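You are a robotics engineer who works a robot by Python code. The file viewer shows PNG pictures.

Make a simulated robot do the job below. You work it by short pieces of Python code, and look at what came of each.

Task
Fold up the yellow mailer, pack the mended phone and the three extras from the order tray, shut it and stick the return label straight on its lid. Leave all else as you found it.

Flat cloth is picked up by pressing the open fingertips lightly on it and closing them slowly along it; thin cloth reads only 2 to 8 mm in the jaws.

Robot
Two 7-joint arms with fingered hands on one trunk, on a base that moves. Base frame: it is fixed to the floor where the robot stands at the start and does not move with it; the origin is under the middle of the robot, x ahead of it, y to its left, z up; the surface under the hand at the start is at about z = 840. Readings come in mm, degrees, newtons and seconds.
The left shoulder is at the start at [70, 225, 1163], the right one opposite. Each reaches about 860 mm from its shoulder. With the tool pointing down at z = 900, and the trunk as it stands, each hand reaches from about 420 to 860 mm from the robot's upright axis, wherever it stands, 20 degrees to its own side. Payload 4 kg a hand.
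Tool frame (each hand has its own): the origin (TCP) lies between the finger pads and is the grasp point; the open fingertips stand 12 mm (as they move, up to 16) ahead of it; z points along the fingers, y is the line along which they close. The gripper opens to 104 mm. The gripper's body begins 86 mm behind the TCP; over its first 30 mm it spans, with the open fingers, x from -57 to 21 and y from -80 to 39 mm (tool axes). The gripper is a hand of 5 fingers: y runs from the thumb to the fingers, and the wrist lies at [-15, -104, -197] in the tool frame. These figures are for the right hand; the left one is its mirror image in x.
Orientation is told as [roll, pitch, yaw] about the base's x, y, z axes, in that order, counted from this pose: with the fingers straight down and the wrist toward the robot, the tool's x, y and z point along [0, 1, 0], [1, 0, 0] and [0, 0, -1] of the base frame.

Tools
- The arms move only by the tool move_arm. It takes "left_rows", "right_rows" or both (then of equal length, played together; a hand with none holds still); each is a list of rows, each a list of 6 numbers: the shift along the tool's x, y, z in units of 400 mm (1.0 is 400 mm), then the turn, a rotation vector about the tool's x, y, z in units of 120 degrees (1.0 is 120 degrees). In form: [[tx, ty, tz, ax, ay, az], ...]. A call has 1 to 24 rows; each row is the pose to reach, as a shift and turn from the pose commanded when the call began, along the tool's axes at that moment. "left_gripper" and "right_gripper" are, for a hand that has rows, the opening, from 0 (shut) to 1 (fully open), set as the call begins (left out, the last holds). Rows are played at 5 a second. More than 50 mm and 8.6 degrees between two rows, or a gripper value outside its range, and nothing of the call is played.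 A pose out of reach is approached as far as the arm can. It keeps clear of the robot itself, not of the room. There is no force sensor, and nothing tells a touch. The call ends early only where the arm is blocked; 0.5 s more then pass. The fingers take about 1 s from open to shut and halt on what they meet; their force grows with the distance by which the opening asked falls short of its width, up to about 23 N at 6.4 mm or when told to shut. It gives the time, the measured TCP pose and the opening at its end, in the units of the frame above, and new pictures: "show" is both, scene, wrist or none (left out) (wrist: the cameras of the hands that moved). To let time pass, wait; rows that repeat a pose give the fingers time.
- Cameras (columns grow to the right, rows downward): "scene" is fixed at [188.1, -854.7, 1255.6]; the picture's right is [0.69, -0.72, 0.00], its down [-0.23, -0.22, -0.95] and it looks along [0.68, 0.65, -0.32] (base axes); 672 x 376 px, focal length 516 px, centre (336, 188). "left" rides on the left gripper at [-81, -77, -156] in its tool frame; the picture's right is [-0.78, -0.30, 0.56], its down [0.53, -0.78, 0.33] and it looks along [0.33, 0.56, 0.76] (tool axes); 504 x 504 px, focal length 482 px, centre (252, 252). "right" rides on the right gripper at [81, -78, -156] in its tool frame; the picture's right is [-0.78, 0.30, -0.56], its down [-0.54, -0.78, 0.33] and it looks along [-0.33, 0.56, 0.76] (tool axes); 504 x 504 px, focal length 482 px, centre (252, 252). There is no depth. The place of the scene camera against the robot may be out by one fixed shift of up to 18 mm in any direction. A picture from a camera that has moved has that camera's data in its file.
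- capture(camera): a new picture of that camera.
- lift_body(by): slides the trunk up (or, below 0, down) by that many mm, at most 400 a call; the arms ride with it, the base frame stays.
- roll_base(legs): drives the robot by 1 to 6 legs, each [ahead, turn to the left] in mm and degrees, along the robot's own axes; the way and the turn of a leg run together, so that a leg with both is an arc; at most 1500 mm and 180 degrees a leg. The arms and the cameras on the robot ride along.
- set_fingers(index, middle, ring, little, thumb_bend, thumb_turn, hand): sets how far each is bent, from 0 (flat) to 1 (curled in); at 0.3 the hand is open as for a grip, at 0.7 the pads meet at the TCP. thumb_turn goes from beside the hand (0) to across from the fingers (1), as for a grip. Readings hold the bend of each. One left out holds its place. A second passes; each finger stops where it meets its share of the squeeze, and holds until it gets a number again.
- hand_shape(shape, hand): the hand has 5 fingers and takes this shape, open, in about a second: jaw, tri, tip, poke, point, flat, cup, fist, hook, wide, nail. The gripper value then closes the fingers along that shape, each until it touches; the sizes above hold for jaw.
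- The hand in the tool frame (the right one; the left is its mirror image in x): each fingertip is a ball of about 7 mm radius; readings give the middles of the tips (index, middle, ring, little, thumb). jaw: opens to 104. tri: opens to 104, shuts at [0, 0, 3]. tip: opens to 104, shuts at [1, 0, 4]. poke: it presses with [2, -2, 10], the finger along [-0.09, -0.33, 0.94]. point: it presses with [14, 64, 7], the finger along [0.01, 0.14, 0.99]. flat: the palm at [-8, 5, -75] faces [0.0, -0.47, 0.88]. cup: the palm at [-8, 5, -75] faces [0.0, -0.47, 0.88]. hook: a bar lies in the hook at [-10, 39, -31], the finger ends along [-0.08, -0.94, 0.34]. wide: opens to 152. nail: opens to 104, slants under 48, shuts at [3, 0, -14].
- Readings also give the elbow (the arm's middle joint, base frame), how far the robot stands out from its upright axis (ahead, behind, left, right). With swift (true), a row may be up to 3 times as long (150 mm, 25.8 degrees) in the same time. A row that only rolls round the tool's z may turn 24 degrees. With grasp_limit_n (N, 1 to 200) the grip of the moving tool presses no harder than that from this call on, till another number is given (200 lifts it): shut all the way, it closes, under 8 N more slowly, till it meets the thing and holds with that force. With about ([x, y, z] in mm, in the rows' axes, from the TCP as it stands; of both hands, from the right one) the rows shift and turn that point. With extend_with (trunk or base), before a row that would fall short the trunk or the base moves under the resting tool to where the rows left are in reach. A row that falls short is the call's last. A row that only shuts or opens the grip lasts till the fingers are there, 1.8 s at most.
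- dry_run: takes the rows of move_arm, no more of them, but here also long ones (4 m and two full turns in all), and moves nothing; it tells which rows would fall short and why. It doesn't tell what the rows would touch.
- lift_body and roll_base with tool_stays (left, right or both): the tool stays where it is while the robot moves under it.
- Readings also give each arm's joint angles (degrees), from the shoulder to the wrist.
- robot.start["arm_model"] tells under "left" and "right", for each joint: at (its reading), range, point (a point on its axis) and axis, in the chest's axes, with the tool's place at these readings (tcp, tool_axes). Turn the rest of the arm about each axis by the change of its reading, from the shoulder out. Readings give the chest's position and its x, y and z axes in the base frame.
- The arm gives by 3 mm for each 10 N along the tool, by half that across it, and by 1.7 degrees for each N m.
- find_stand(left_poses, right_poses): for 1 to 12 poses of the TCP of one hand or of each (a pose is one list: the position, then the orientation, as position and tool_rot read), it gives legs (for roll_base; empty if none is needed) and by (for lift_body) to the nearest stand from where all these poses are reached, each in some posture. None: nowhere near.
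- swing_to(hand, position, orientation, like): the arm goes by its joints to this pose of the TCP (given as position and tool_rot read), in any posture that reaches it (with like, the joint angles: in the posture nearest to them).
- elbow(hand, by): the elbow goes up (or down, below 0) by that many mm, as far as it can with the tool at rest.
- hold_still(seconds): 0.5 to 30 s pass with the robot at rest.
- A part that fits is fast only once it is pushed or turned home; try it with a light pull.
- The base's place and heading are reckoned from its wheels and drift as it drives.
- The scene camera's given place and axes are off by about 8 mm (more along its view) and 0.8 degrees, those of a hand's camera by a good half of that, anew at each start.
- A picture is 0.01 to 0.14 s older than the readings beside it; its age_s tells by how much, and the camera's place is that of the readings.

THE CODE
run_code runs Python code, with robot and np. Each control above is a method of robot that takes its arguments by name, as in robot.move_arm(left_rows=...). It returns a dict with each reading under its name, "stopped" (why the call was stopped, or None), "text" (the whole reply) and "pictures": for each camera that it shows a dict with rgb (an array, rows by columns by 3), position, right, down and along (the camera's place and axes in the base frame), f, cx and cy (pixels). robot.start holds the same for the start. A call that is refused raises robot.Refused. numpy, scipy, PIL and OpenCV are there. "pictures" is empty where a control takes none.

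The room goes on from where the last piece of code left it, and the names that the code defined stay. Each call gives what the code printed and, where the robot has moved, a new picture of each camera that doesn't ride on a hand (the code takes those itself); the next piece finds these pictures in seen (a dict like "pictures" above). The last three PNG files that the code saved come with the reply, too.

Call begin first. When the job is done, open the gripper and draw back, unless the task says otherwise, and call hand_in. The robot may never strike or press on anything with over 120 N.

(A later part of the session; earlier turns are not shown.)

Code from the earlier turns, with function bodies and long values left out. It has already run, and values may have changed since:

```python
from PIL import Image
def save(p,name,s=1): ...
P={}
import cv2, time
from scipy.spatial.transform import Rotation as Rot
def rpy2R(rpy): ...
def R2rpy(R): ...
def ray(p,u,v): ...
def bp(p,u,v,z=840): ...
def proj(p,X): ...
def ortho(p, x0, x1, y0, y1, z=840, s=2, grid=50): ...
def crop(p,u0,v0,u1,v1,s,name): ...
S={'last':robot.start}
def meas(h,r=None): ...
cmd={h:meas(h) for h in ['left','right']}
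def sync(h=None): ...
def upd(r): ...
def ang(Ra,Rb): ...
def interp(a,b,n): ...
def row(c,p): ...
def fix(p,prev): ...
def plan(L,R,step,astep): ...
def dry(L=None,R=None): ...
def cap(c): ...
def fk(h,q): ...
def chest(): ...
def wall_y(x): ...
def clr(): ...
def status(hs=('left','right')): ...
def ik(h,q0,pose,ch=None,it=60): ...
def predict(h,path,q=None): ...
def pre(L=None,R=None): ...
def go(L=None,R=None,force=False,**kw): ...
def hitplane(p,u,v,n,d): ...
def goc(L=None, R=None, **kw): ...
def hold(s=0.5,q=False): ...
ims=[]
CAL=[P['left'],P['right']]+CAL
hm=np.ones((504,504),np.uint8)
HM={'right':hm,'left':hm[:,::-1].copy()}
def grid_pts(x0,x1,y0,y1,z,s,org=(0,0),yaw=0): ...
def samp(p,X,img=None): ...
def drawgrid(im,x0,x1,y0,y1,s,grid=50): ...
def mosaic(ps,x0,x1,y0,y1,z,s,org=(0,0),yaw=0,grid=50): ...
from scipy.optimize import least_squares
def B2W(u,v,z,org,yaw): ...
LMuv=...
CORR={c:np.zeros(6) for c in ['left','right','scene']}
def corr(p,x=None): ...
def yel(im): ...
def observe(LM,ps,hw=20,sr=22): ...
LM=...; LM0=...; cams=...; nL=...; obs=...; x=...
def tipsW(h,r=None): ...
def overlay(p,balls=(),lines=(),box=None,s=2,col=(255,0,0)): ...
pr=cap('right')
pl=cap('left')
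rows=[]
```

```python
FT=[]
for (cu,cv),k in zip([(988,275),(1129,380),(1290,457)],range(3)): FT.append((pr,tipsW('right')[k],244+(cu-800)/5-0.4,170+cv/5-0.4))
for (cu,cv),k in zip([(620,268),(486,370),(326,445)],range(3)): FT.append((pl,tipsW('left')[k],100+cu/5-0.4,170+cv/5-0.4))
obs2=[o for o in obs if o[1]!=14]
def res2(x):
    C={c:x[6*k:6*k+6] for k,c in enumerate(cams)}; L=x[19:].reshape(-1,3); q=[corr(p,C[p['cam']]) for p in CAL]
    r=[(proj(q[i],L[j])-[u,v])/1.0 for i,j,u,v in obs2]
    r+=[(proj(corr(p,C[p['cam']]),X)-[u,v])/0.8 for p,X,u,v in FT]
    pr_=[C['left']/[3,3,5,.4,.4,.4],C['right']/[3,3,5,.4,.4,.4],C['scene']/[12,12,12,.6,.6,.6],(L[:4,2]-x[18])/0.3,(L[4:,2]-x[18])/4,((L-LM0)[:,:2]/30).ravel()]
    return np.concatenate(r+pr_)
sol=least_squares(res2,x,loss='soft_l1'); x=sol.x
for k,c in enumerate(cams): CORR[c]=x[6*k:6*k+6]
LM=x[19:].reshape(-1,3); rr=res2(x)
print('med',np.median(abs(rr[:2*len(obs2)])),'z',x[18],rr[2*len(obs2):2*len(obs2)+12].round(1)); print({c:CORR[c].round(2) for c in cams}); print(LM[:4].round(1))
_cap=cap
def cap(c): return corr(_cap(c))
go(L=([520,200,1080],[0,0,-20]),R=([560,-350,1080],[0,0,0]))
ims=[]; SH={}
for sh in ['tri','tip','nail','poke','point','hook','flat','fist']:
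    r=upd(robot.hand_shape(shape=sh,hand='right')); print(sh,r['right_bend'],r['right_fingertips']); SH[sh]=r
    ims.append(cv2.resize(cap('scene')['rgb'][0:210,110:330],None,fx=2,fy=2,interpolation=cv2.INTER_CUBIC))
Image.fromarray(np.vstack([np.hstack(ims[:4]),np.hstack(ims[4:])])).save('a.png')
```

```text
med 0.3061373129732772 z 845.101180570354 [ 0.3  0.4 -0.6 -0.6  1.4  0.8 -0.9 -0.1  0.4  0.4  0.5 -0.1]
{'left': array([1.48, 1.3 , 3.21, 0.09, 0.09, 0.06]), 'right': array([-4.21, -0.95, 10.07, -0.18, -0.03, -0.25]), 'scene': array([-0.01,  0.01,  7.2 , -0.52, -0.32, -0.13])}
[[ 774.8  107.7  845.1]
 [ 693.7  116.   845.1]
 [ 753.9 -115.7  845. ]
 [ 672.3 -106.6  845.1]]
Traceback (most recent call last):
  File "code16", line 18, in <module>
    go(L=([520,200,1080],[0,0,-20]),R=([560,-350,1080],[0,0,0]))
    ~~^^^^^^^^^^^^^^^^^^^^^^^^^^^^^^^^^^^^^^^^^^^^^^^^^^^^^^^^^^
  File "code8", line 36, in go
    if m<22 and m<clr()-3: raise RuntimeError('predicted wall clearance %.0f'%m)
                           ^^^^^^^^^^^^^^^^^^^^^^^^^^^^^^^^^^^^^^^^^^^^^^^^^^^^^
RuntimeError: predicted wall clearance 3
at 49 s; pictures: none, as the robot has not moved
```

```python
def lowelbow(by=-40,h='left'):
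    r=upd(robot.elbow(hand=h,by=by)); status([h])
lowelbow(-40)
go(L=([520,200,1080],[0,0,-20]),R=([560,-350,1080],[0,0,0]))
ims=[]; SH={}
for sh in ['tri','tip','nail','poke','point','hook','flat','fist']:
    r=upd(robot.hand_shape(shape=sh,hand='right')); print(sh,r['right_bend'],r['right_fingertips']); SH[sh]=r
    ims.append(cv2.resize(cap('scene')['rgb'][0:210,110:330],None,fx=2,fy=2,interpolation=cv2.INTER_CUBIC))
Image.fromarray(np.vstack([np.hstack(ims[:4]),np.hstack(ims[4:])])).save('a.png')
```

```text
left pos [ 700.6  230.3 1043.4] rpy [ -0.2 -15.2 -10.1] w 103.7 err [0.6 0.3 3.4] 0.3° J [ 37  16 -10  85  22 -67  -1]
  elbows [ 277.  313. 1072.] [ 192. -525. 1256.] wallclr 116 chest [-1.000e+00  1.000e+00  1.313e+03] t 50.4
left pos [ 521.6  200.5 1079.6] rpy [  0.   -0.4 -19.9] w 103.8 err [ 1.6  0.5 -0.4] 0.4° J [  28   22  -10  119   32 -102    6]
right pos [ 557.9 -348.9 1079.4] rpy [0.1 0.1 0.1] w 103.7 err [-2.1  1.1 -0.6] 0.2° J [ 61  69 -61 108  58 -64  40]
  elbows [ 234.  344. 1052.] [ 191. -530. 1256.] wallclr 89 chest [-1.000e+00  1.000e+00  1.313e+03] t 52.0
tri [0.31, 0.3, 0.93, 0.92, 0.3, 0.97] [[8.1, 58.6, 2.9], [-9.0, 59.6, 4.5], [-25.4, -7.1, -52.2], [-36.7, -9.3, -55.7], [0.3, -58.9, 2.6]]
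tip [0.31, 0.9, 0.95, 0.96, 0.3, 0.97] [[0.2, 56.9, 2.8], [-9.1, -4.3, -43.6], [-24.4, -7.3, -54.9], [-36.7, -7.5, -61.0], [0.2, -59.8, 1.7]]
nail [0.31, 0.93, 0.95, 0.96, 0.3, 0.97] [[0.2, 56.9, 2.8], [-8.8, -3.4, -47.6], [-24.4, -7.3, -54.9], [-36.7, -7.5, -61.0], [0.2, -59.8, 1.7]]
poke [0.66, 0.9, 0.92, 0.93, 1.0, 0.94] [[1.6, 6.4, 5.4], [-9.3, -3.2, -41.8], [-25.0, -7.1, -49.3], [-36.9, -8.1, -56.1], [10.6, 0.7, -39.3]]
point [0.26, 0.96, 0.98, 0.96, 1.0, 0.61] [[14.5, 63.7, 1.8], [-10.5, -7.9, -52.0], [-25.2, -9.6, -59.0], [-37.3, -10.3, -61.0], [18.2, 33.2, -26.1]]
hook [0.59, 0.52, 0.55, 0.62, 0.74, 0.16] [[7.8, 34.5, -15.3], [-9.9, 36.6, -10.1], [-27.5, 32.8, -12.8], [-46.3, 25.2, -27.6], [49.6, 49.2, -42.3]]
flat [0.01, 0.01, 0.04, 0.1, 0.33, 0.05] [[11.5, 95.2, -22.6], [-9.6, 104.7, -17.4], [-32.9, 93.2, -19.3], [-53.7, 69.5, -30.2], [43.4, 56.3, -46.3]]
fist [0.98, 0.98, 0.98, 0.95, 0.9, 0.67] [[5.9, -5.4, -56.0], [-8.5, -6.1, -55.1], [-24.8, -9.2, -59.8], [-36.5, -10.1, -60.3], [21.3, 20.6, -19.1]]
at 61 s; pictures: scene, a.png
```

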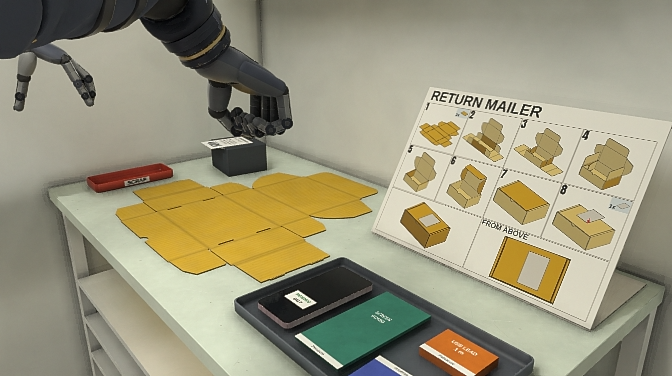

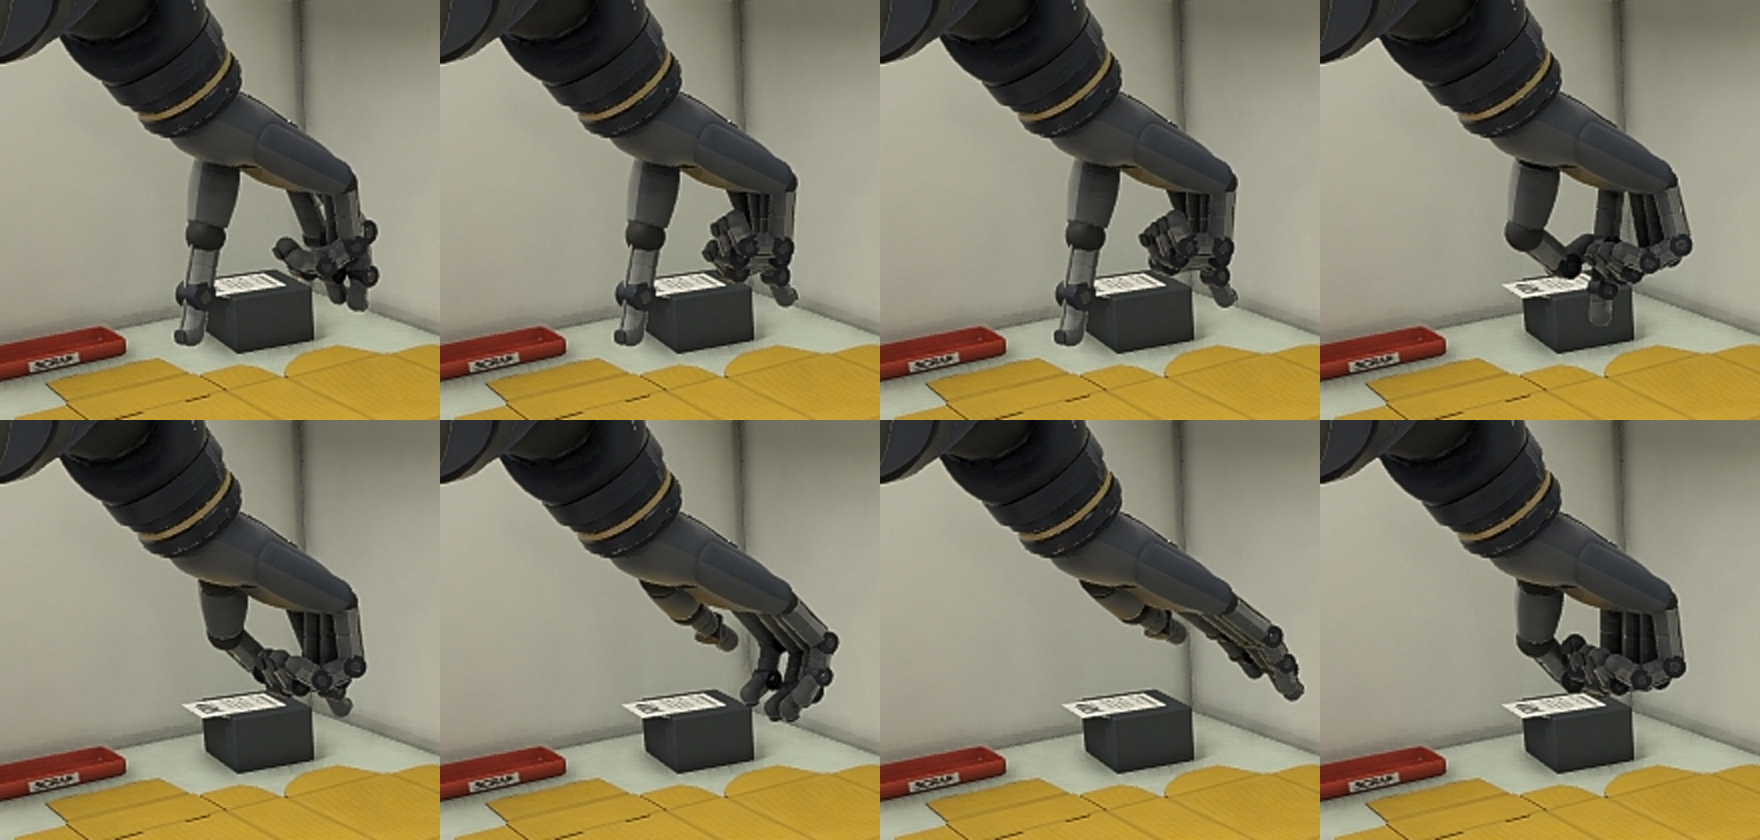

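```python
def grip(h,g,n=1,**kw):
    r=upd(robot.move_arm(**{h+'_rows':[[0]*6]*n,h+'_gripper':g},**kw)); return r
def shape(h,sh): return upd(robot.hand_shape(shape=sh,hand=h))
def fing(h,**k): return upd(robot.set_fingers(hand=h,**k))
go(R=([480,-480,1080],[0,0,-45]))
ims=[]
shape('right','nail')
for g in [0.7,0.46,0.35,0.2,0.1,0]:
    r=grip('right',g); print('nail',g,r['right_gripper_width'],r['right_bend'],r['right_fingertips'][0],r['right_fingertips'][4])
    if g in (0.46,0.35,0.2,0): 
        p=cap('scene'); c=proj(p,meas('right')[0]).astype(int); ims.append(cv2.resize(p['rgb'][c[1]-130:c[1]+30,c[0]-80:c[0]+80],None,fx=3,fy=3,interpolation=cv2.INTER_CUBIC))
shape('right','jaw')
for g in [0.7,0.4,0.2,0]:
    r=grip('right',g); print('jaw',g,r['right_gripper_width'],r['right_bend'],r['right_fingertips'])
    p=cap('scene'); c=proj(p,meas('right')[0]).astype(int); ims.append(cv2.resize(p['rgb'][c[1]-130:c[1]+30,c[0]-80:c[0]+80],None,fx=3,fy=3,interpolation=cv2.INTER_CUBIC))
Image.fromarray(np.vstack([np.hstack(ims[:4]),np.hstack(ims[4:])])).save('a.png')
grip('right',1)
fing('right',thumb_bend=0,thumb_turn=1)
for b in [0,0.15,0.3,0.45,0.6,0.7,0.8,0.9,1]:
    r=fing('right',index=b,middle=b,ring=b,little=b); print(b,r['right_fingertips'])
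fing('right',index=0,middle=0,ring=0,little=0)
for t in [1,0.5,0]:
    for b in [0,0.3,0.7,1]:
        r=fing('right',thumb_bend=b,thumb_turn=t); print('thumb turn',t,'bend',b,r['right_fingertips'][4])
shape('right','jaw');
```

```text
right pos [ 476.4 -482.2 1079.1] rpy [  0.2  -0.2 -45.1] w 0.0 err [-3.6 -2.2 -0.9] 0.3° J [ 54  85 -59 115  49 -78  80]
  elbows [ 233.  342. 1054.] [ 113. -551. 1295.] wallclr 91 chest [-1.000e+00  1.000e+00  1.313e+03] t 63.3
nail 0.7 72.6 [0.42, 0.93, 0.95, 0.96, 0.42, 1.0] [0.3, 43.8, 3.8] [-0.4, -43.8, 3.2]
nail 0.46 47.8 [0.6, 0.93, 0.95, 0.96, 0.38, 1.0] [0.7, 31.1, -14.3] [0.5, -31.7, -14.4]
nail 0.35 37.3 [0.67, 0.93, 0.95, 0.96, 0.46, 1.0] [2.1, 24.6, -14.0] [2.1, -26.1, -14.8]
nail 0.2 20.9 [0.72, 0.93, 0.95, 0.96, 0.5, 1.0] [3.0, 16.4, -14.4] [2.6, -17.8, -14.9]
nail 0.1 10.0 [0.74, 0.93, 0.95, 0.96, 0.5, 1.0] [2.8, 12.0, -13.9] [3.2, -12.7, -15.6]
nail 0 0.0 [0.77, 0.95, 0.97, 0.98, 0.52, 1.0] [4.6, 4.7, -14.1] [2.9, -5.8, -14.9]
jaw 0.7 73.2 [0.42, 0.42, 0.42, 0.42, 0.42, 0.99] [[6.2, 43.7, 3.8], [-10.9, 43.1, 3.9], [-26.9, 43.4, -0.1], [-42.8, 46.6, -14.3], [-0.4, -43.9, 2.9]]
jaw 0.4 40.7 [0.54, 0.54, 0.54, 0.54, 0.55, 1.0] [[6.0, 27.9, 4.5], [-11.0, 27.4, 3.4], [-26.0, 29.3, 0.4], [-42.8, 30.8, -11.7], [0.5, -28.0, 3.8]]
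jaw 0.2 20.1 [0.62, 0.63, 0.62, 0.62, 0.62, 1.0] [[5.1, 18.5, 3.2], [-10.3, 17.1, 4.5], [-27.2, 18.0, -0.3], [-42.6, 19.5, -12.3], [-0.1, -17.7, 3.2]]
jaw 0 0.2 [0.7, 0.71, 0.71, 0.71, 0.7, 1.0] [[7.1, 4.0, 3.7], [-10.8, 2.5, 2.4], [-27.0, 4.8, 0.1], [-42.9, 6.1, -11.9], [0.1, -2.8, 1.8]]
0 [[8.3, 73.8, -4.7], [-10.4, 97.9, -13.1], [-33.3, 96.9, -24.2], [-53.2, 75.1, -34.9], [1.8, -77.9, -5.8]]
0.15 [[9.3, 78.3, -6.2], [-11.6, 85.7, -2.5], [-30.5, 80.4, -8.6], [-47.9, 68.5, -27.0], [1.8, -77.9, -5.8]]
0.3 [[5.9, 59.4, 3.7], [-10.5, 61.6, 3.6], [-28.7, 58.6, -0.3], [-43.3, 57.3, -19.8], [1.8, -77.9, -5.8]]
0.45 [[6.1, 46.9, 6.3], [-11.0, 40.7, 4.5], [-28.1, 39.9, -0.4], [-43.5, 41.9, -13.1], [1.8, -77.9, -5.8]]
0.6 [[6.3, 28.9, 7.1], [-11.0, 19.8, 3.7], [-27.5, 20.5, -0.8], [-42.7, 23.0, -13.0], [1.8, -77.9, -5.8]]
0.7 [[5.8, 7.9, 4.3], [-10.8, 5.9, 4.0], [-26.6, 7.9, 0.8], [-41.3, 9.5, -11.5], [1.8, -77.9, -5.8]]
0.8 [[4.6, -7.6, -7.3], [-10.7, -9.5, -13.6], [-25.1, -9.8, -15.9], [-35.9, -6.1, -22.6], [1.8, -77.9, -5.8]]
0.9 [[3.7, -15.9, -21.8], [-8.3, -14.8, -34.5], [-23.6, -18.1, -38.9], [-34.2, -14.9, -42.2], [1.8, -77.9, -5.8]]
1 [[3.8, -17.7, -40.3], [-8.9, -9.7, -54.5], [-24.3, -15.6, -57.9], [-34.9, -15.1, -60.7], [1.8, -77.9, -5.8]]
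thumb turn 1 bend 0 [2.1, -76.6, -7.3]
thumb turn 1 bend 0.3 [0.3, -60.2, 1.2]
thumb turn 1 bend 0.7 [-2.7, -20.3, 5.8]
thumb turn 1 bend 1 [4.2, 15.2, -3.0]
thumb turn 0.5 bend 0 [73.2, -55.9, -23.3]
thumb turn 0.5 bend 0.3 [72.3, -54.9, -21.5]
thumb turn 0.5 bend 0.7 [61.7, -13.9, -11.0]
thumb turn 0.5 bend 1 [33.9, 36.8, -39.8]
thumb turn 0 bend 0 [107.9, -31.4, -80.0]
thumb turn 0 bend 0.3 [108.2, -29.0, -80.1]
thumb turn 0 bend 0.7 [93.4, 14.4, -60.9]
thumb turn 0 bend 1 [50.6, 40.2, -49.4]
at 111 s; pictures: scene, a.png
```

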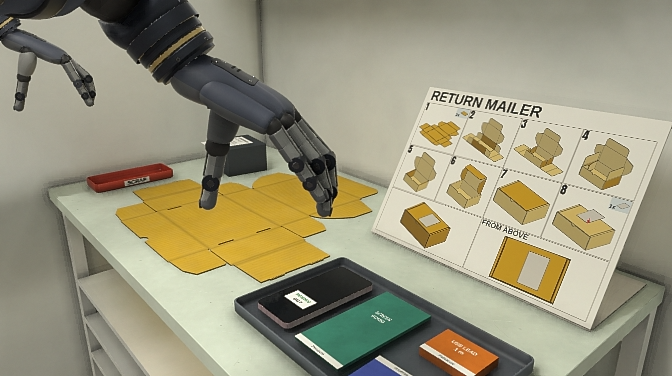

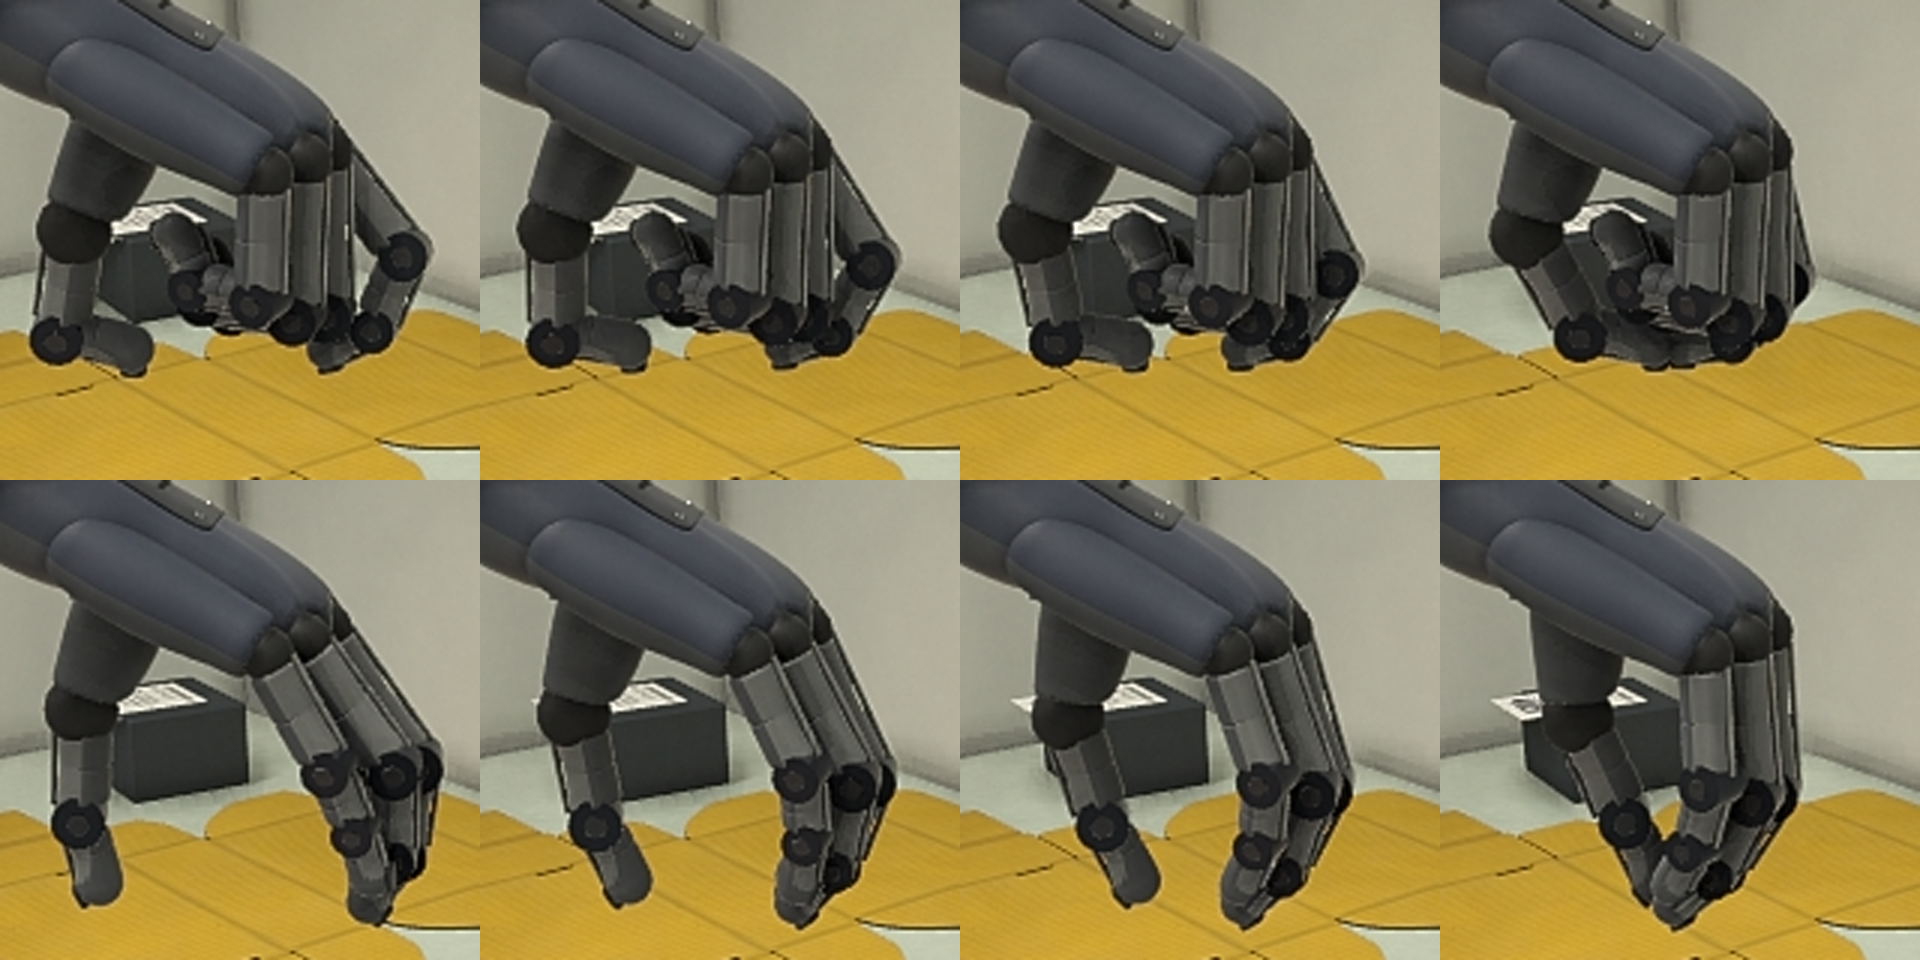

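```python
def probe(h,d,n,stepv=1.5,lim=4.0):
    d=np.array(d,float); d/=np.linalg.norm(d); e0=(cmd[h][0]-meas(h)[0])@d
    for i in range(n):
        go(**{h[0].upper():(cmd[h][0]+d*stepv,None)},quiet=True)
        p,R=meas(h); e=(cmd[h][0]-p)@d; T=tipsW(h)
        print('cmd',cmd[h][0].round(1),'meas',p.round(1),'lag %.1f'%e,'rpy',S['last'][h+'_tool_rot'],'tipz',T[:,2].round(1))
        if e-e0>lim: break
shape('right','tip'); grip('right',0.2)
go(R=[([560,-250,950],[0,0,15]),([560,-240,870],[0,0,15])])
go(R=([560,-240,862],None))
probe('right',[0,0,-1],14)
```

```text
right pos [ 559.2 -238.5  870.8] rpy [ 0.2  0.1 15.1] w 20.5 err [-0.8  1.5  0.8] 0.2° J [ 47  51 -75  94  37 -43  42]
  elbows [ 233.  341. 1050.] [ 237. -469. 1165.] wallclr 93 chest [-0.000e+00  1.000e+00  1.313e+03] t 117.0
right pos [ 557.7 -239.2  861.1] rpy [ 0.2  0.2 15.1] w 20.5 err [-2.3  0.8 -0.9] 0.3° J [ 46  50 -75  93  37 -42  42]
  elbows [ 233.  341. 1050.] [ 238. -464. 1161.] wallclr 93 chest [-1.000e+00  1.000e+00  1.313e+03] t 117.7
cmd [ 560.  -240.   860.5] meas [ 558.2 -237.8  861.2] lag 0.7 rpy [0.2, 0.2, 15.1] tipz [857.  908.  916.1 923.1 859.1]
cmd [ 560. -240.  859.] meas [ 559.3 -238.5  859.6] lag 0.6 rpy [0.2, 0.1, 15.1] tipz [855.5 906.4 914.5 921.5 857.4]
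cmd [ 560.  -240.   857.5] meas [ 558.7 -239.5  857.4] lag -0.1 rpy [0.2, 0.1, 15.1] tipz [853.3 904.2 912.3 919.3 855.2]
cmd [ 560. -240.  856.] meas [ 559.2 -240.6  854.4] lag -1.6 rpy [0.2, 0.2, 15.1] tipz [850.2 901.2 909.3 916.3 852.3]
cmd [ 560.  -240.   854.5] meas [ 559.7 -239.5  854. ] lag -0.5 rpy [0.2, 0.1, 15.1] tipz [849.9 900.8 908.9 915.9 851.8]
cmd [ 560. -240.  853.] meas [ 557.4 -240.3  853.4] lag 0.4 rpy [0.2, 0.1, 15.1] tipz [849.3 900.2 908.3 915.3 851.2]
cmd [ 560.  -240.   851.5] meas [ 557.1 -239.6  852.1] lag 0.6 rpy [0.2, 0.1, 15.1] tipz [848.  898.9 907.  914.  849.9]
cmd [ 560. -240.  850.] meas [ 557.6 -239.7  851.8] lag 1.8 rpy [0.2, 0.1, 15.1] tipz [848.3 898.6 906.7 913.7 849.6]
cmd [ 560.  -240.   848.5] meas [ 559.2 -239.9  851.3] lag 2.8 rpy [0.1, 0.0, 15.0] tipz [847.8 898.1 906.3 913.2 849.1]
cmd [ 560. -240.  847.] meas [ 558.9 -239.9  851.1] lag 4.1 rpy [0.1, 0.0, 15.0] tipz [846.9 897.9 906.1 913.  848.9]
at 123 s; pictures: scene
```

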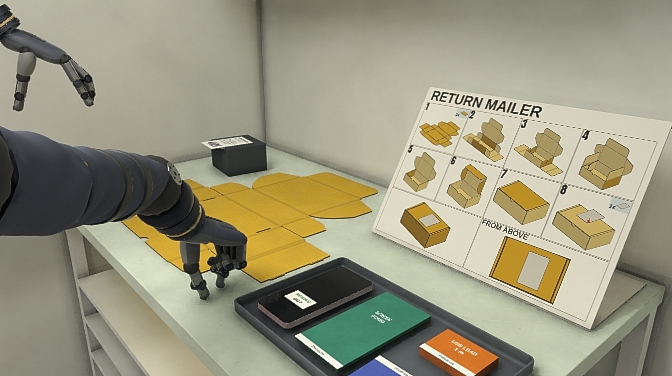

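```python
go(R=[([560,-240,900],None),([500,-220,1050],[0,0,30])],L=([500,170,1060],[0,0,-30]))
shape('right','jaw')
r=upd(robot.roll_base(legs=[[120,0]])); print(r['robot x, y, heading'],r['stands out']); hold(0.5,True); sync(); status()
a=cap('left'); b=cap('right'); sc=cap('scene')
for p in (a,b):
    pass
Image.fromarray(np.hstack([overlay(a,LM[:4],s=1.6),overlay(b,LM[:4],s=1.6)])).save('a.png')
```

```text
left pos [ 501.2  170.3 1062.4] rpy [  0.   -0.2 -29.9] w 103.8 err [1.2 0.3 2.4] 0.2° J [  26   21  -12  121   36 -100    0]
right pos [ 498.7 -217.6 1049.4] rpy [-0.1 -0.1 30.3] w 20.8 err [-1.3  2.4 -0.6] 0.3° J [ 62  65 -70 120  62 -57  26]
  elbows [ 221.  341. 1038.] [ 208. -516. 1246.] wallclr 94 chest [-1.000e+00  1.000e+00  1.312e+03] t 125.1
[123.3, 2.2, -0.3] [582.0, 270.0, 405.0, 590.0]
left pos [ 622.6  167.5 1061.1] rpy [  0.1  -0.2 -30. ] w 103.8 err [0. 0. 0.] 0.0° J [  26   21  -12  121   36 -100    0]
right pos [ 617.7 -222.1 1048.9] rpy [ 0.1  0.1 29.9] w 101.5 err [0. 0. 0.] 0.0° J [ 62  65 -70 120  62 -57  26]
  elbows [ 343.  336. 1040.] [ 330. -518. 1247.] wallclr 87 chest [ 119.   -0. 1312.] t 128.4
at 128 s; pictures: scene, a.png
```

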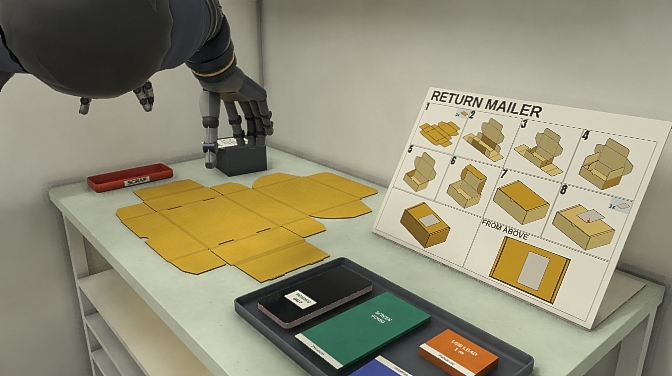

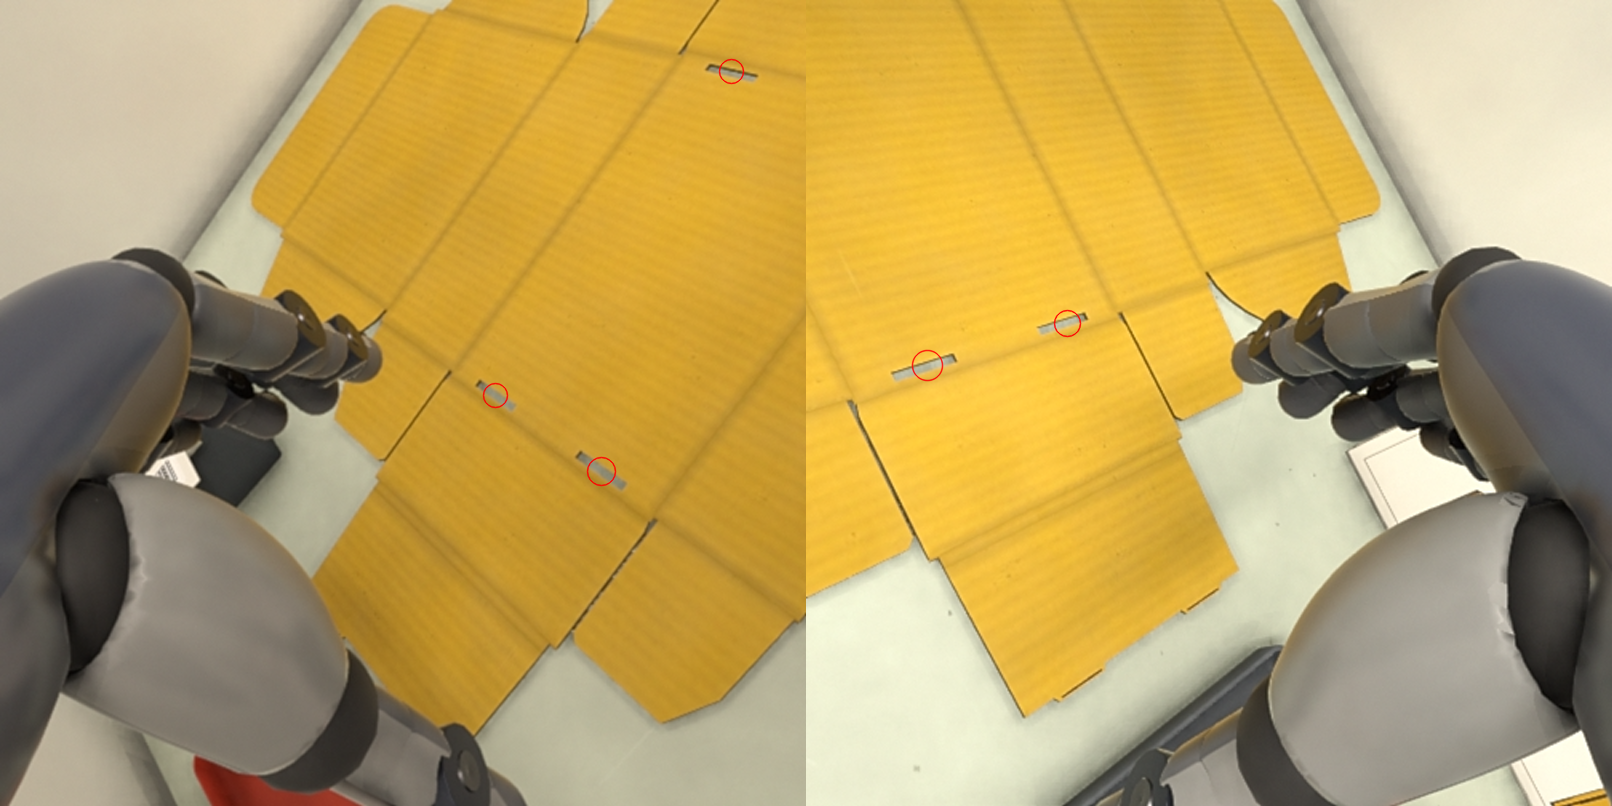

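```python
cen=LM[:4].mean(0); dv=(LM[0]+LM[1]-LM[2]-LM[3]); yaw0=np.degrees(np.arctan2(-dv[0],dv[1])); print(cen,yaw0,np.linalg.norm(dv)/2)
ps=[corr(p) for p in CAL if p['cam']!='scene']
Image.fromarray(mosaic(ps,-170,170,-10,300,845,4,cen[:2],yaw0,grid=20)).save('a.png')
Image.fromarray(mosaic(ps,60,400,-200,200,845,3.5,cen[:2],yaw0,grid=20)).save('b.png')
```

```text
[7.23701619e+02 3.52932072e-01 8.45086121e+02] -5.417893136774491 224.05386326767314
at 128 s; pictures: a.png, b.png
```

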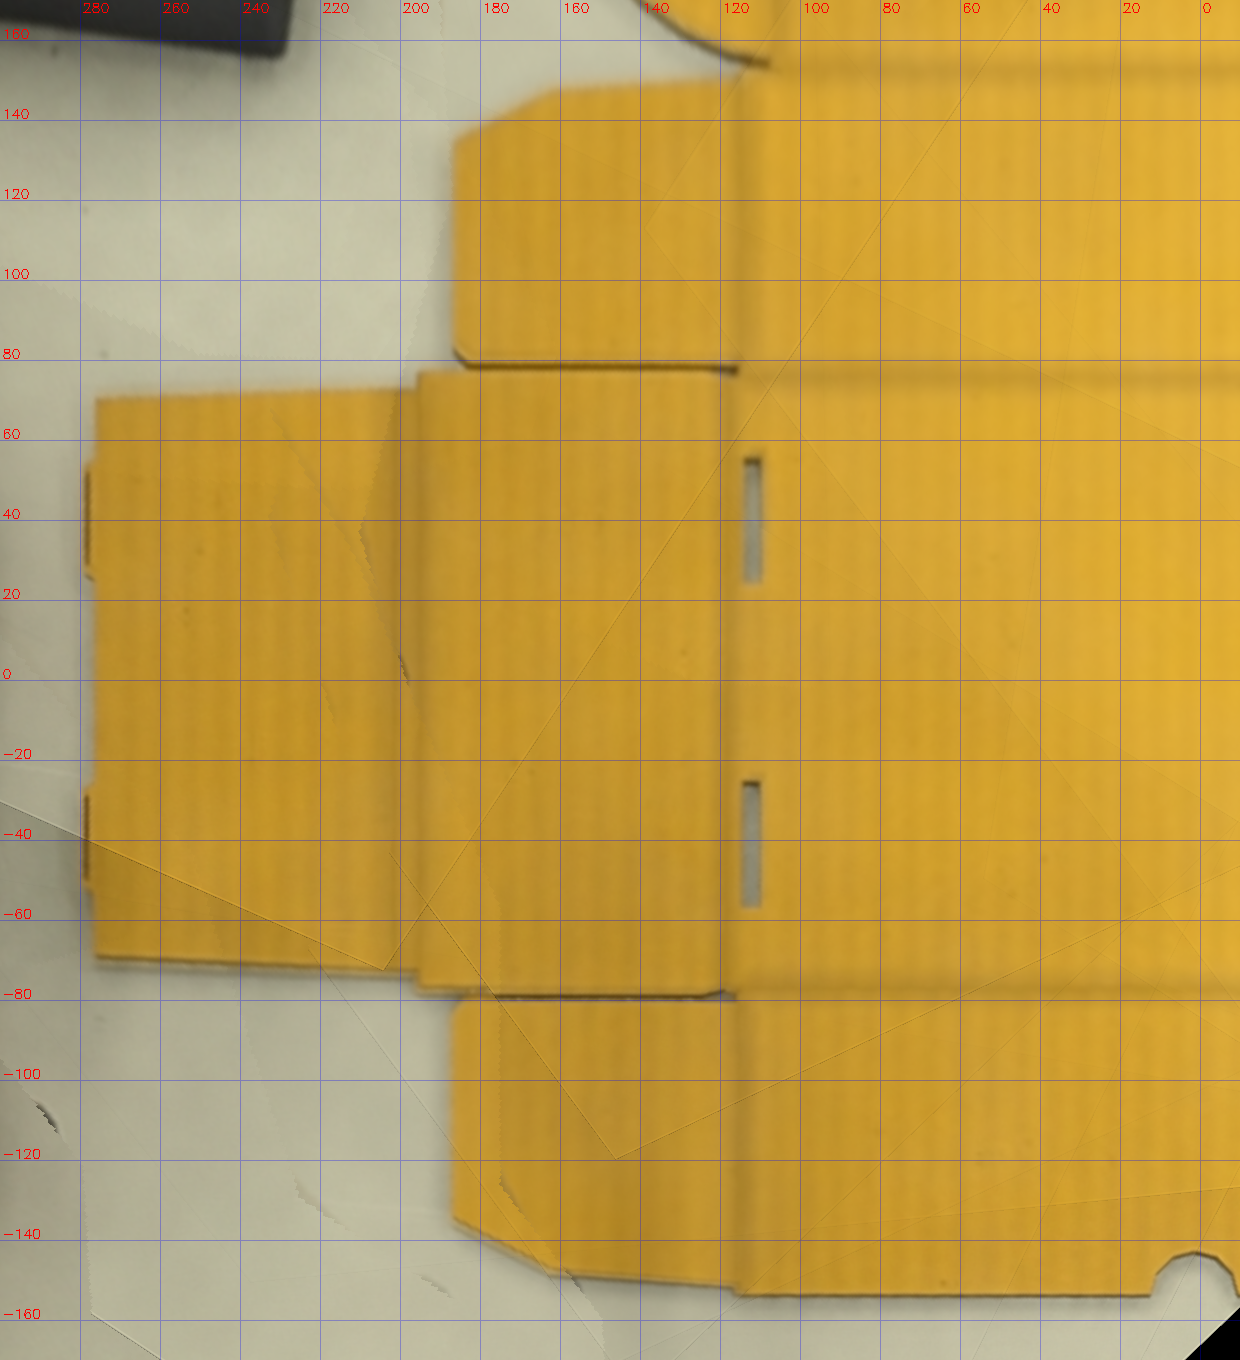

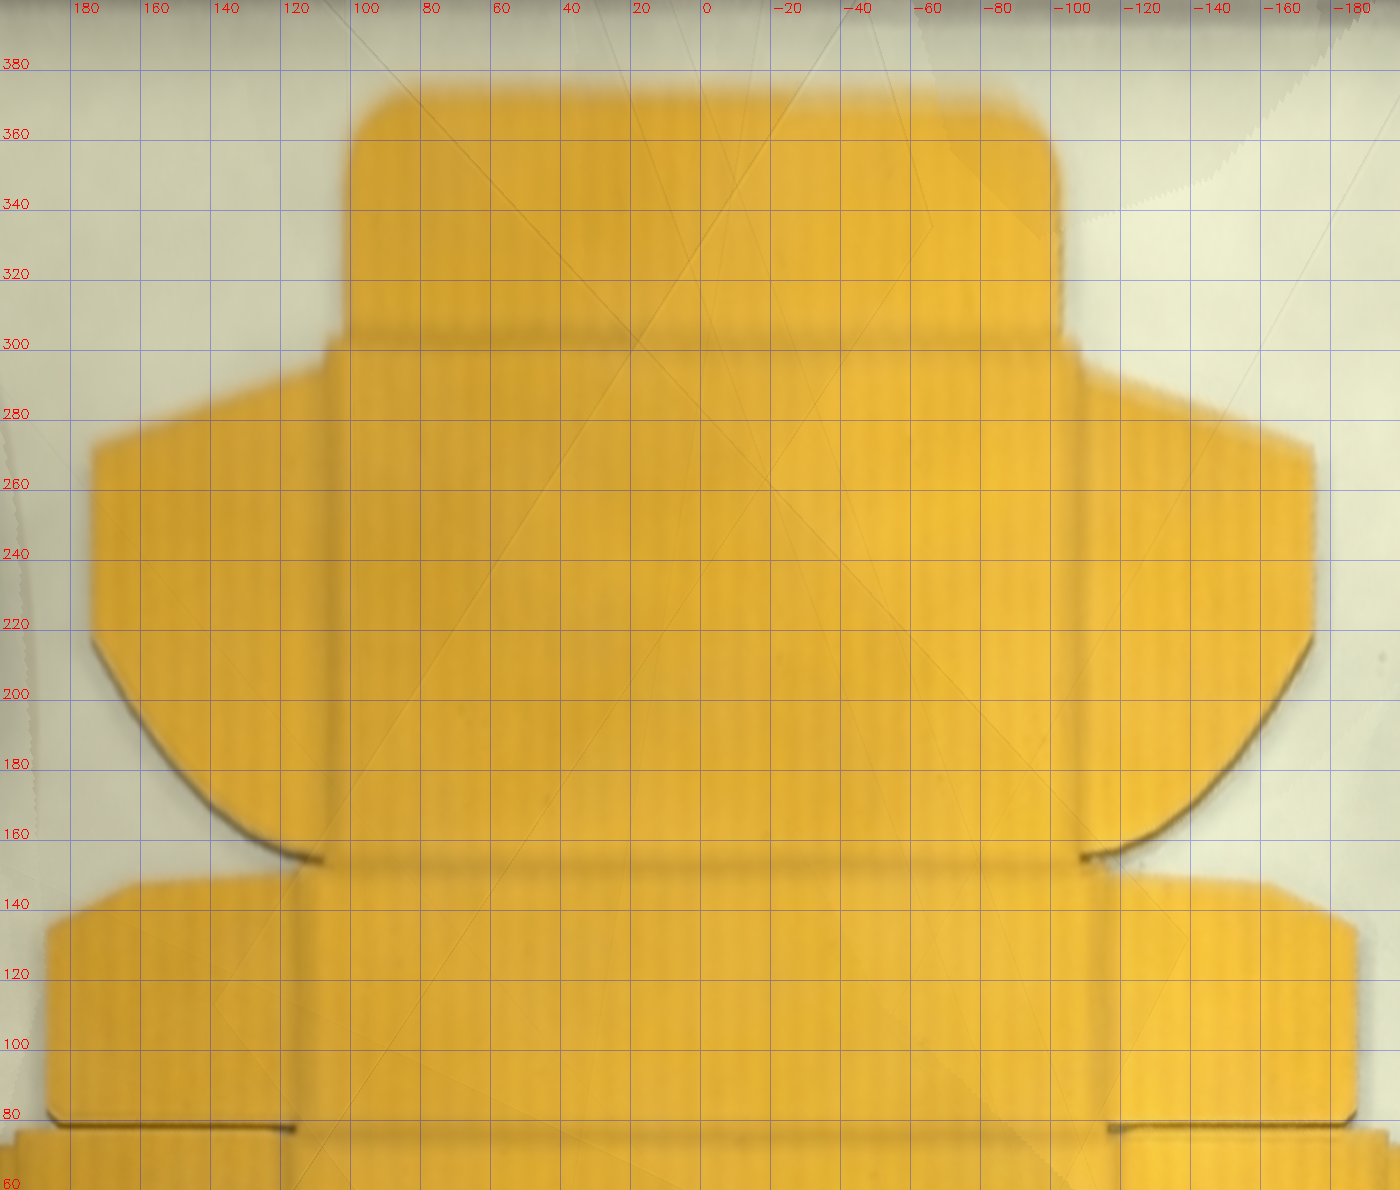

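```python
ZT=841.5; ZB=843.0
BOX={'x':cen[0],'y':cen[1],'yaw':yaw0}
# panels: name:(parent, hinge point(u,v), outward dir(u,v), polygon)
PAN={'base':(None,None,None,[(-76.5,-117.5),(76.5,-117.5),(76.5,117.5),(-76.5,117.5)]),
 'front':('base',(-76.5,0),(-1,0),[(-76.5,-115.5),(-153.5,-115.5),(-153.5,-12),(-143,0),(-153.5,12),(-153.5,115.5),(-76.5,115.5)]),
 'back':('base',(76.5,0),(1,0),[(76.5,-115.5),(153,-115.5),(153,115.5),(76.5,115.5)]),
 'lid':('back',(153,0),(1,0),[(153,-107.5),(303.5,-107.5),(303.5,107.5),(153,107.5)]),
 'tuck':('lid',(303.5,0),(1,0),[(303.5,-102.5),(355,-102.5),(368,-96),(374,-83),(374,83),(368,96),(355,102.5),(303.5,102.5)])}
for s,n in ((1,'L'),(-1,'R')):
    m=lambda L:[(u,s*v) for u,v in L]
    PAN['fe'+n]=('front',(0,s*114.5),(0,s),m([(-79.5,114.5),(-79.5,187),(-135,187),(-148,162),(-152,114.5)]))
    PAN['be'+n]=('back',(0,s*114.5),(0,s),m([(79.5,114.5),(79.5,187),(135,187),(148,162),(151,114.5)]))
    PAN['side'+n]=('base',(0,s*117.5),(0,s),m([(-77.5,117.5),(-77.5,195),(77.5,195),(77.5,117.5)]))
    PAN['sp'+n]=('side'+n,(0,s*195),(0,s),m([(-73,195),(-73,200.7),(73,200.7),(73,195)]))
    PAN['in'+n]=('sp'+n,(0,s*200.7),(0,s),m([(-73,200.7),(-70,276.5),(70,276.5),(73,200.7)]))
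    PAN['wing'+n]=('lid',(0,s*107),(0,s),m([(155,107),(159,126),(171,141),(192,158),(218,174.5),(272,174.5),(296,107)]))
ANG={k:0. for k in PAN if k!='base'}
def boxR(B=None): B=B or BOX; return Rot.from_euler('z',B['yaw'],degrees=True).as_matrix()
def W(u,v,h,B=None):
    B=B or BOX; return np.array([B['x'],B['y'],ZB])+boxR(B)@np.array([u,v,h],float)
def toB(X,B=None):
    B=B or BOX; return (np.asarray(X)-np.array([B['x'],B['y'],ZB]))@boxR(B)
def BR(rpy,B=None): return boxR(B)@rpy2R(rpy)
def frames(A=None,B=None):
    B=B or BOX; A={**ANG,**(A or {})}; F={'base':(boxR(B),np.array([B['x'],B['y'],ZB]))}
    for k,(par,hp,od,poly) in PAN.items():
        if par is None: continue
        ax=np.cross([od[0],od[1],0],[0,0,1.]); Ri=Rot.from_rotvec(ax*np.radians(A[k])).as_matrix(); h=np.array([hp[0],hp[1],0.])
        Rp,tp=F[par]; F[k]=(Rp@Ri,tp+Rp@(h-Ri@h))
    return F
def PP(k,u,v,n=0,A=None,B=None):
    R,t=frames(A,B)[k]; return t+R@np.array([u,v,n],float)
def polys(A=None,B=None,only=None):
    F=frames(A,B); out=[]
    for k in (only or PAN):
        P_=np.array([(u,v,0) for u,v in PAN[k][3]+PAN[k][3][:1]],float); out.append(P_@F[k][0].T+F[k][1])
    if only is None or 'base' in only:
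        for su in (1,-1):
            for sv in (1,-1): out.append(np.array([W(su*u,sv*v,0,B) for u,v in [(25,109.5),(56,109.5),(56,114.5),(25,114.5),(25,109.5)]]))
    return out
MCP=np.array([(7,28,-83),(-11,29,-84),(-28,24,-82),(-44,15,-78)],float); FL=[(47,29,20),(50,31,20),(48,30,20),(40,24,20)]
def hand_spheres(h,tips):
    T=np.array(tips,float).copy()
    if h=='left': T[:,0]*=-1
    out=[]
    def capsule(a,b,ra,rb,name,n=4):
        for t in np.linspace(0,1,n): out.append((np.array(a)*(1-t)+np.array(b)*t,ra*(1-t)+rb*t,name))
    for i in range(4):
        l=FL[i]; d=T[i]-MCP[i]; D=np.hypot(d[1],d[2]); bs=np.radians(np.linspace(0,110,56))
        ch=l[0]+l[1]*np.exp(1j*bs)+l[2]*np.exp(1.8j*bs); k=np.argmin(abs(abs(ch)-D)); b=bs[k]
        a0=np.arctan2(d[2],d[1])-np.angle(ch[k]); p1=l[0]*np.exp(1j*a0); p2=p1+l[1]*np.exp(1j*(a0+b))
        P1=MCP[i]+[d[0]*.5,p1.real,p1.imag]; P2=MCP[i]+[d[0]*.8,p2.real,p2.imag]; nm='imrl'[i]
        capsule(MCP[i],P1,11,9.5,nm+'1',5); capsule(P1,P2,9.5,8,nm+'2'); capsule(P2,T[i],8,7,nm+'3',3)
        capsule((-15+(MCP[i][0]+18)*.5,-45,-122),MCP[i],22,13,'palm',6)
    b=np.array([2,-42,-100.]); d=T[4]-b; D=np.linalg.norm(d); e=d/D; o=np.array([0,-1.,0.2]); o-=e*(o@e); o/=np.linalg.norm(o); off=np.sqrt(max(112**2-D**2,0))*0.33
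    P1=b+d*0.45+o*off; P2=b+d*0.78+o*off*0.9
    capsule(b,P1,19,13,'t1',5); capsule(P1,P2,11,9.5,'t2'); capsule(P2,T[4],9,7,'t3',3)
    capsule((-15,-62,-141),(-15,-104,-197),42,48,'wrist',5); capsule((81,-80,-160),(30,-90,-178),22,20,'cam',4)
    C=np.array([o[0] for o in out]); r=np.array([o[1] for o in out]); nm=[o[2] for o in out]
    if h=='left': C[:,0]*=-1
    return C,r,nm
def hand_world(h,pose=None,tips=None):
    pose=pose or meas(h); C,r,nm=hand_spheres(h,S['last'][h+'_fingertips'] if tips is None else tips)
    return pose[0]+C@pose[1].T,r,nm
def poly_dist(Pl,poly):
    poly=np.array(poly,float); a=poly; b=np.roll(poly,-1,0); q=Pl[:,None,:2]
    t=np.clip(((q-a)*(b-a)).sum(-1)/((b-a)**2).sum(-1),0,1); d2=np.linalg.norm(q-(a+t[...,None]*(b-a)),axis=-1).min(1)
    cr=((a[:,1]>q[...,1])!=(b[:,1]>q[...,1]))&(q[...,0]<(b[:,0]-a[:,0])*(q[...,1]-a[:,1])/(b[:,1]-a[:,1]+1e-9)+a[:,0])
    d2[cr.sum(1)%2==1]=0
    return np.hypot(d2,Pl[:,2])
def clear(h,pose=None,tips=None,A=None,B=None,thr=8):
    C,r,nm=hand_world(h,pose,tips); F=frames(A,B); o={}
    for k in PAN:
        d=poly_dist((C-F[k][1])@F[k][0],PAN[k][3])-r-1; i=d.argmin()
        if d[i]<thr: o[k]=(nm[i],round(float(d[i]),1))
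    d=C[:,2]-r-ZT; i=d.argmin()
    if d[i]<thr: o['table']=(nm[i],round(float(d[i]),1))
    return o
def handgap(pl=None,pr=None,tl=None,tr=None):
    C,r,n=hand_world('left',pl,tl); D,s,m=hand_world('right',pr,tr)
    d=np.linalg.norm(C[:,None]-D[None],axis=-1)-r[:,None]-s[None]; i,j=np.unravel_index(d.argmin(),d.shape); return round(float(d[i,j])),n[i],m[j]
def look(cs=('left','right','scene'),A=None,model=True,s=1.6,sbox=(90,60,420,330),ss=3.5):
    ims=[]; global LP; LP={}
    for c in cs:
        p=cap(c); LP[c]=p; L=polys(A) if model else ()
        if c=='scene': Image.fromarray(overlay(p,lines=L,box=sbox,s=ss)).save('s.png')
        else: ims.append(overlay(p,lines=L,s=s))
    if ims: Image.fromarray(np.hstack(ims)).save('h.png')
def drawhand(p,h,box,s):
    im=overlay(p,box=box,s=s); C,r,nm=hand_world(h)
    for X,rr in zip(C,r):
        z=(X-p['position'])@p['along']; c=(proj(p,X)-box[:2])*s
        if z>30: cv2.circle(im,(int(c[0]),int(c[1])),int(rr*p['f']/z*s),(255,0,0),1,cv2.LINE_AA)
    return im
look()
Image.fromarray(drawhand(LP['scene'],'right',(120,0,320,200),4)).save('a.png')
```

```text
at 128 s; pictures: s.png, h.png, a.png
```

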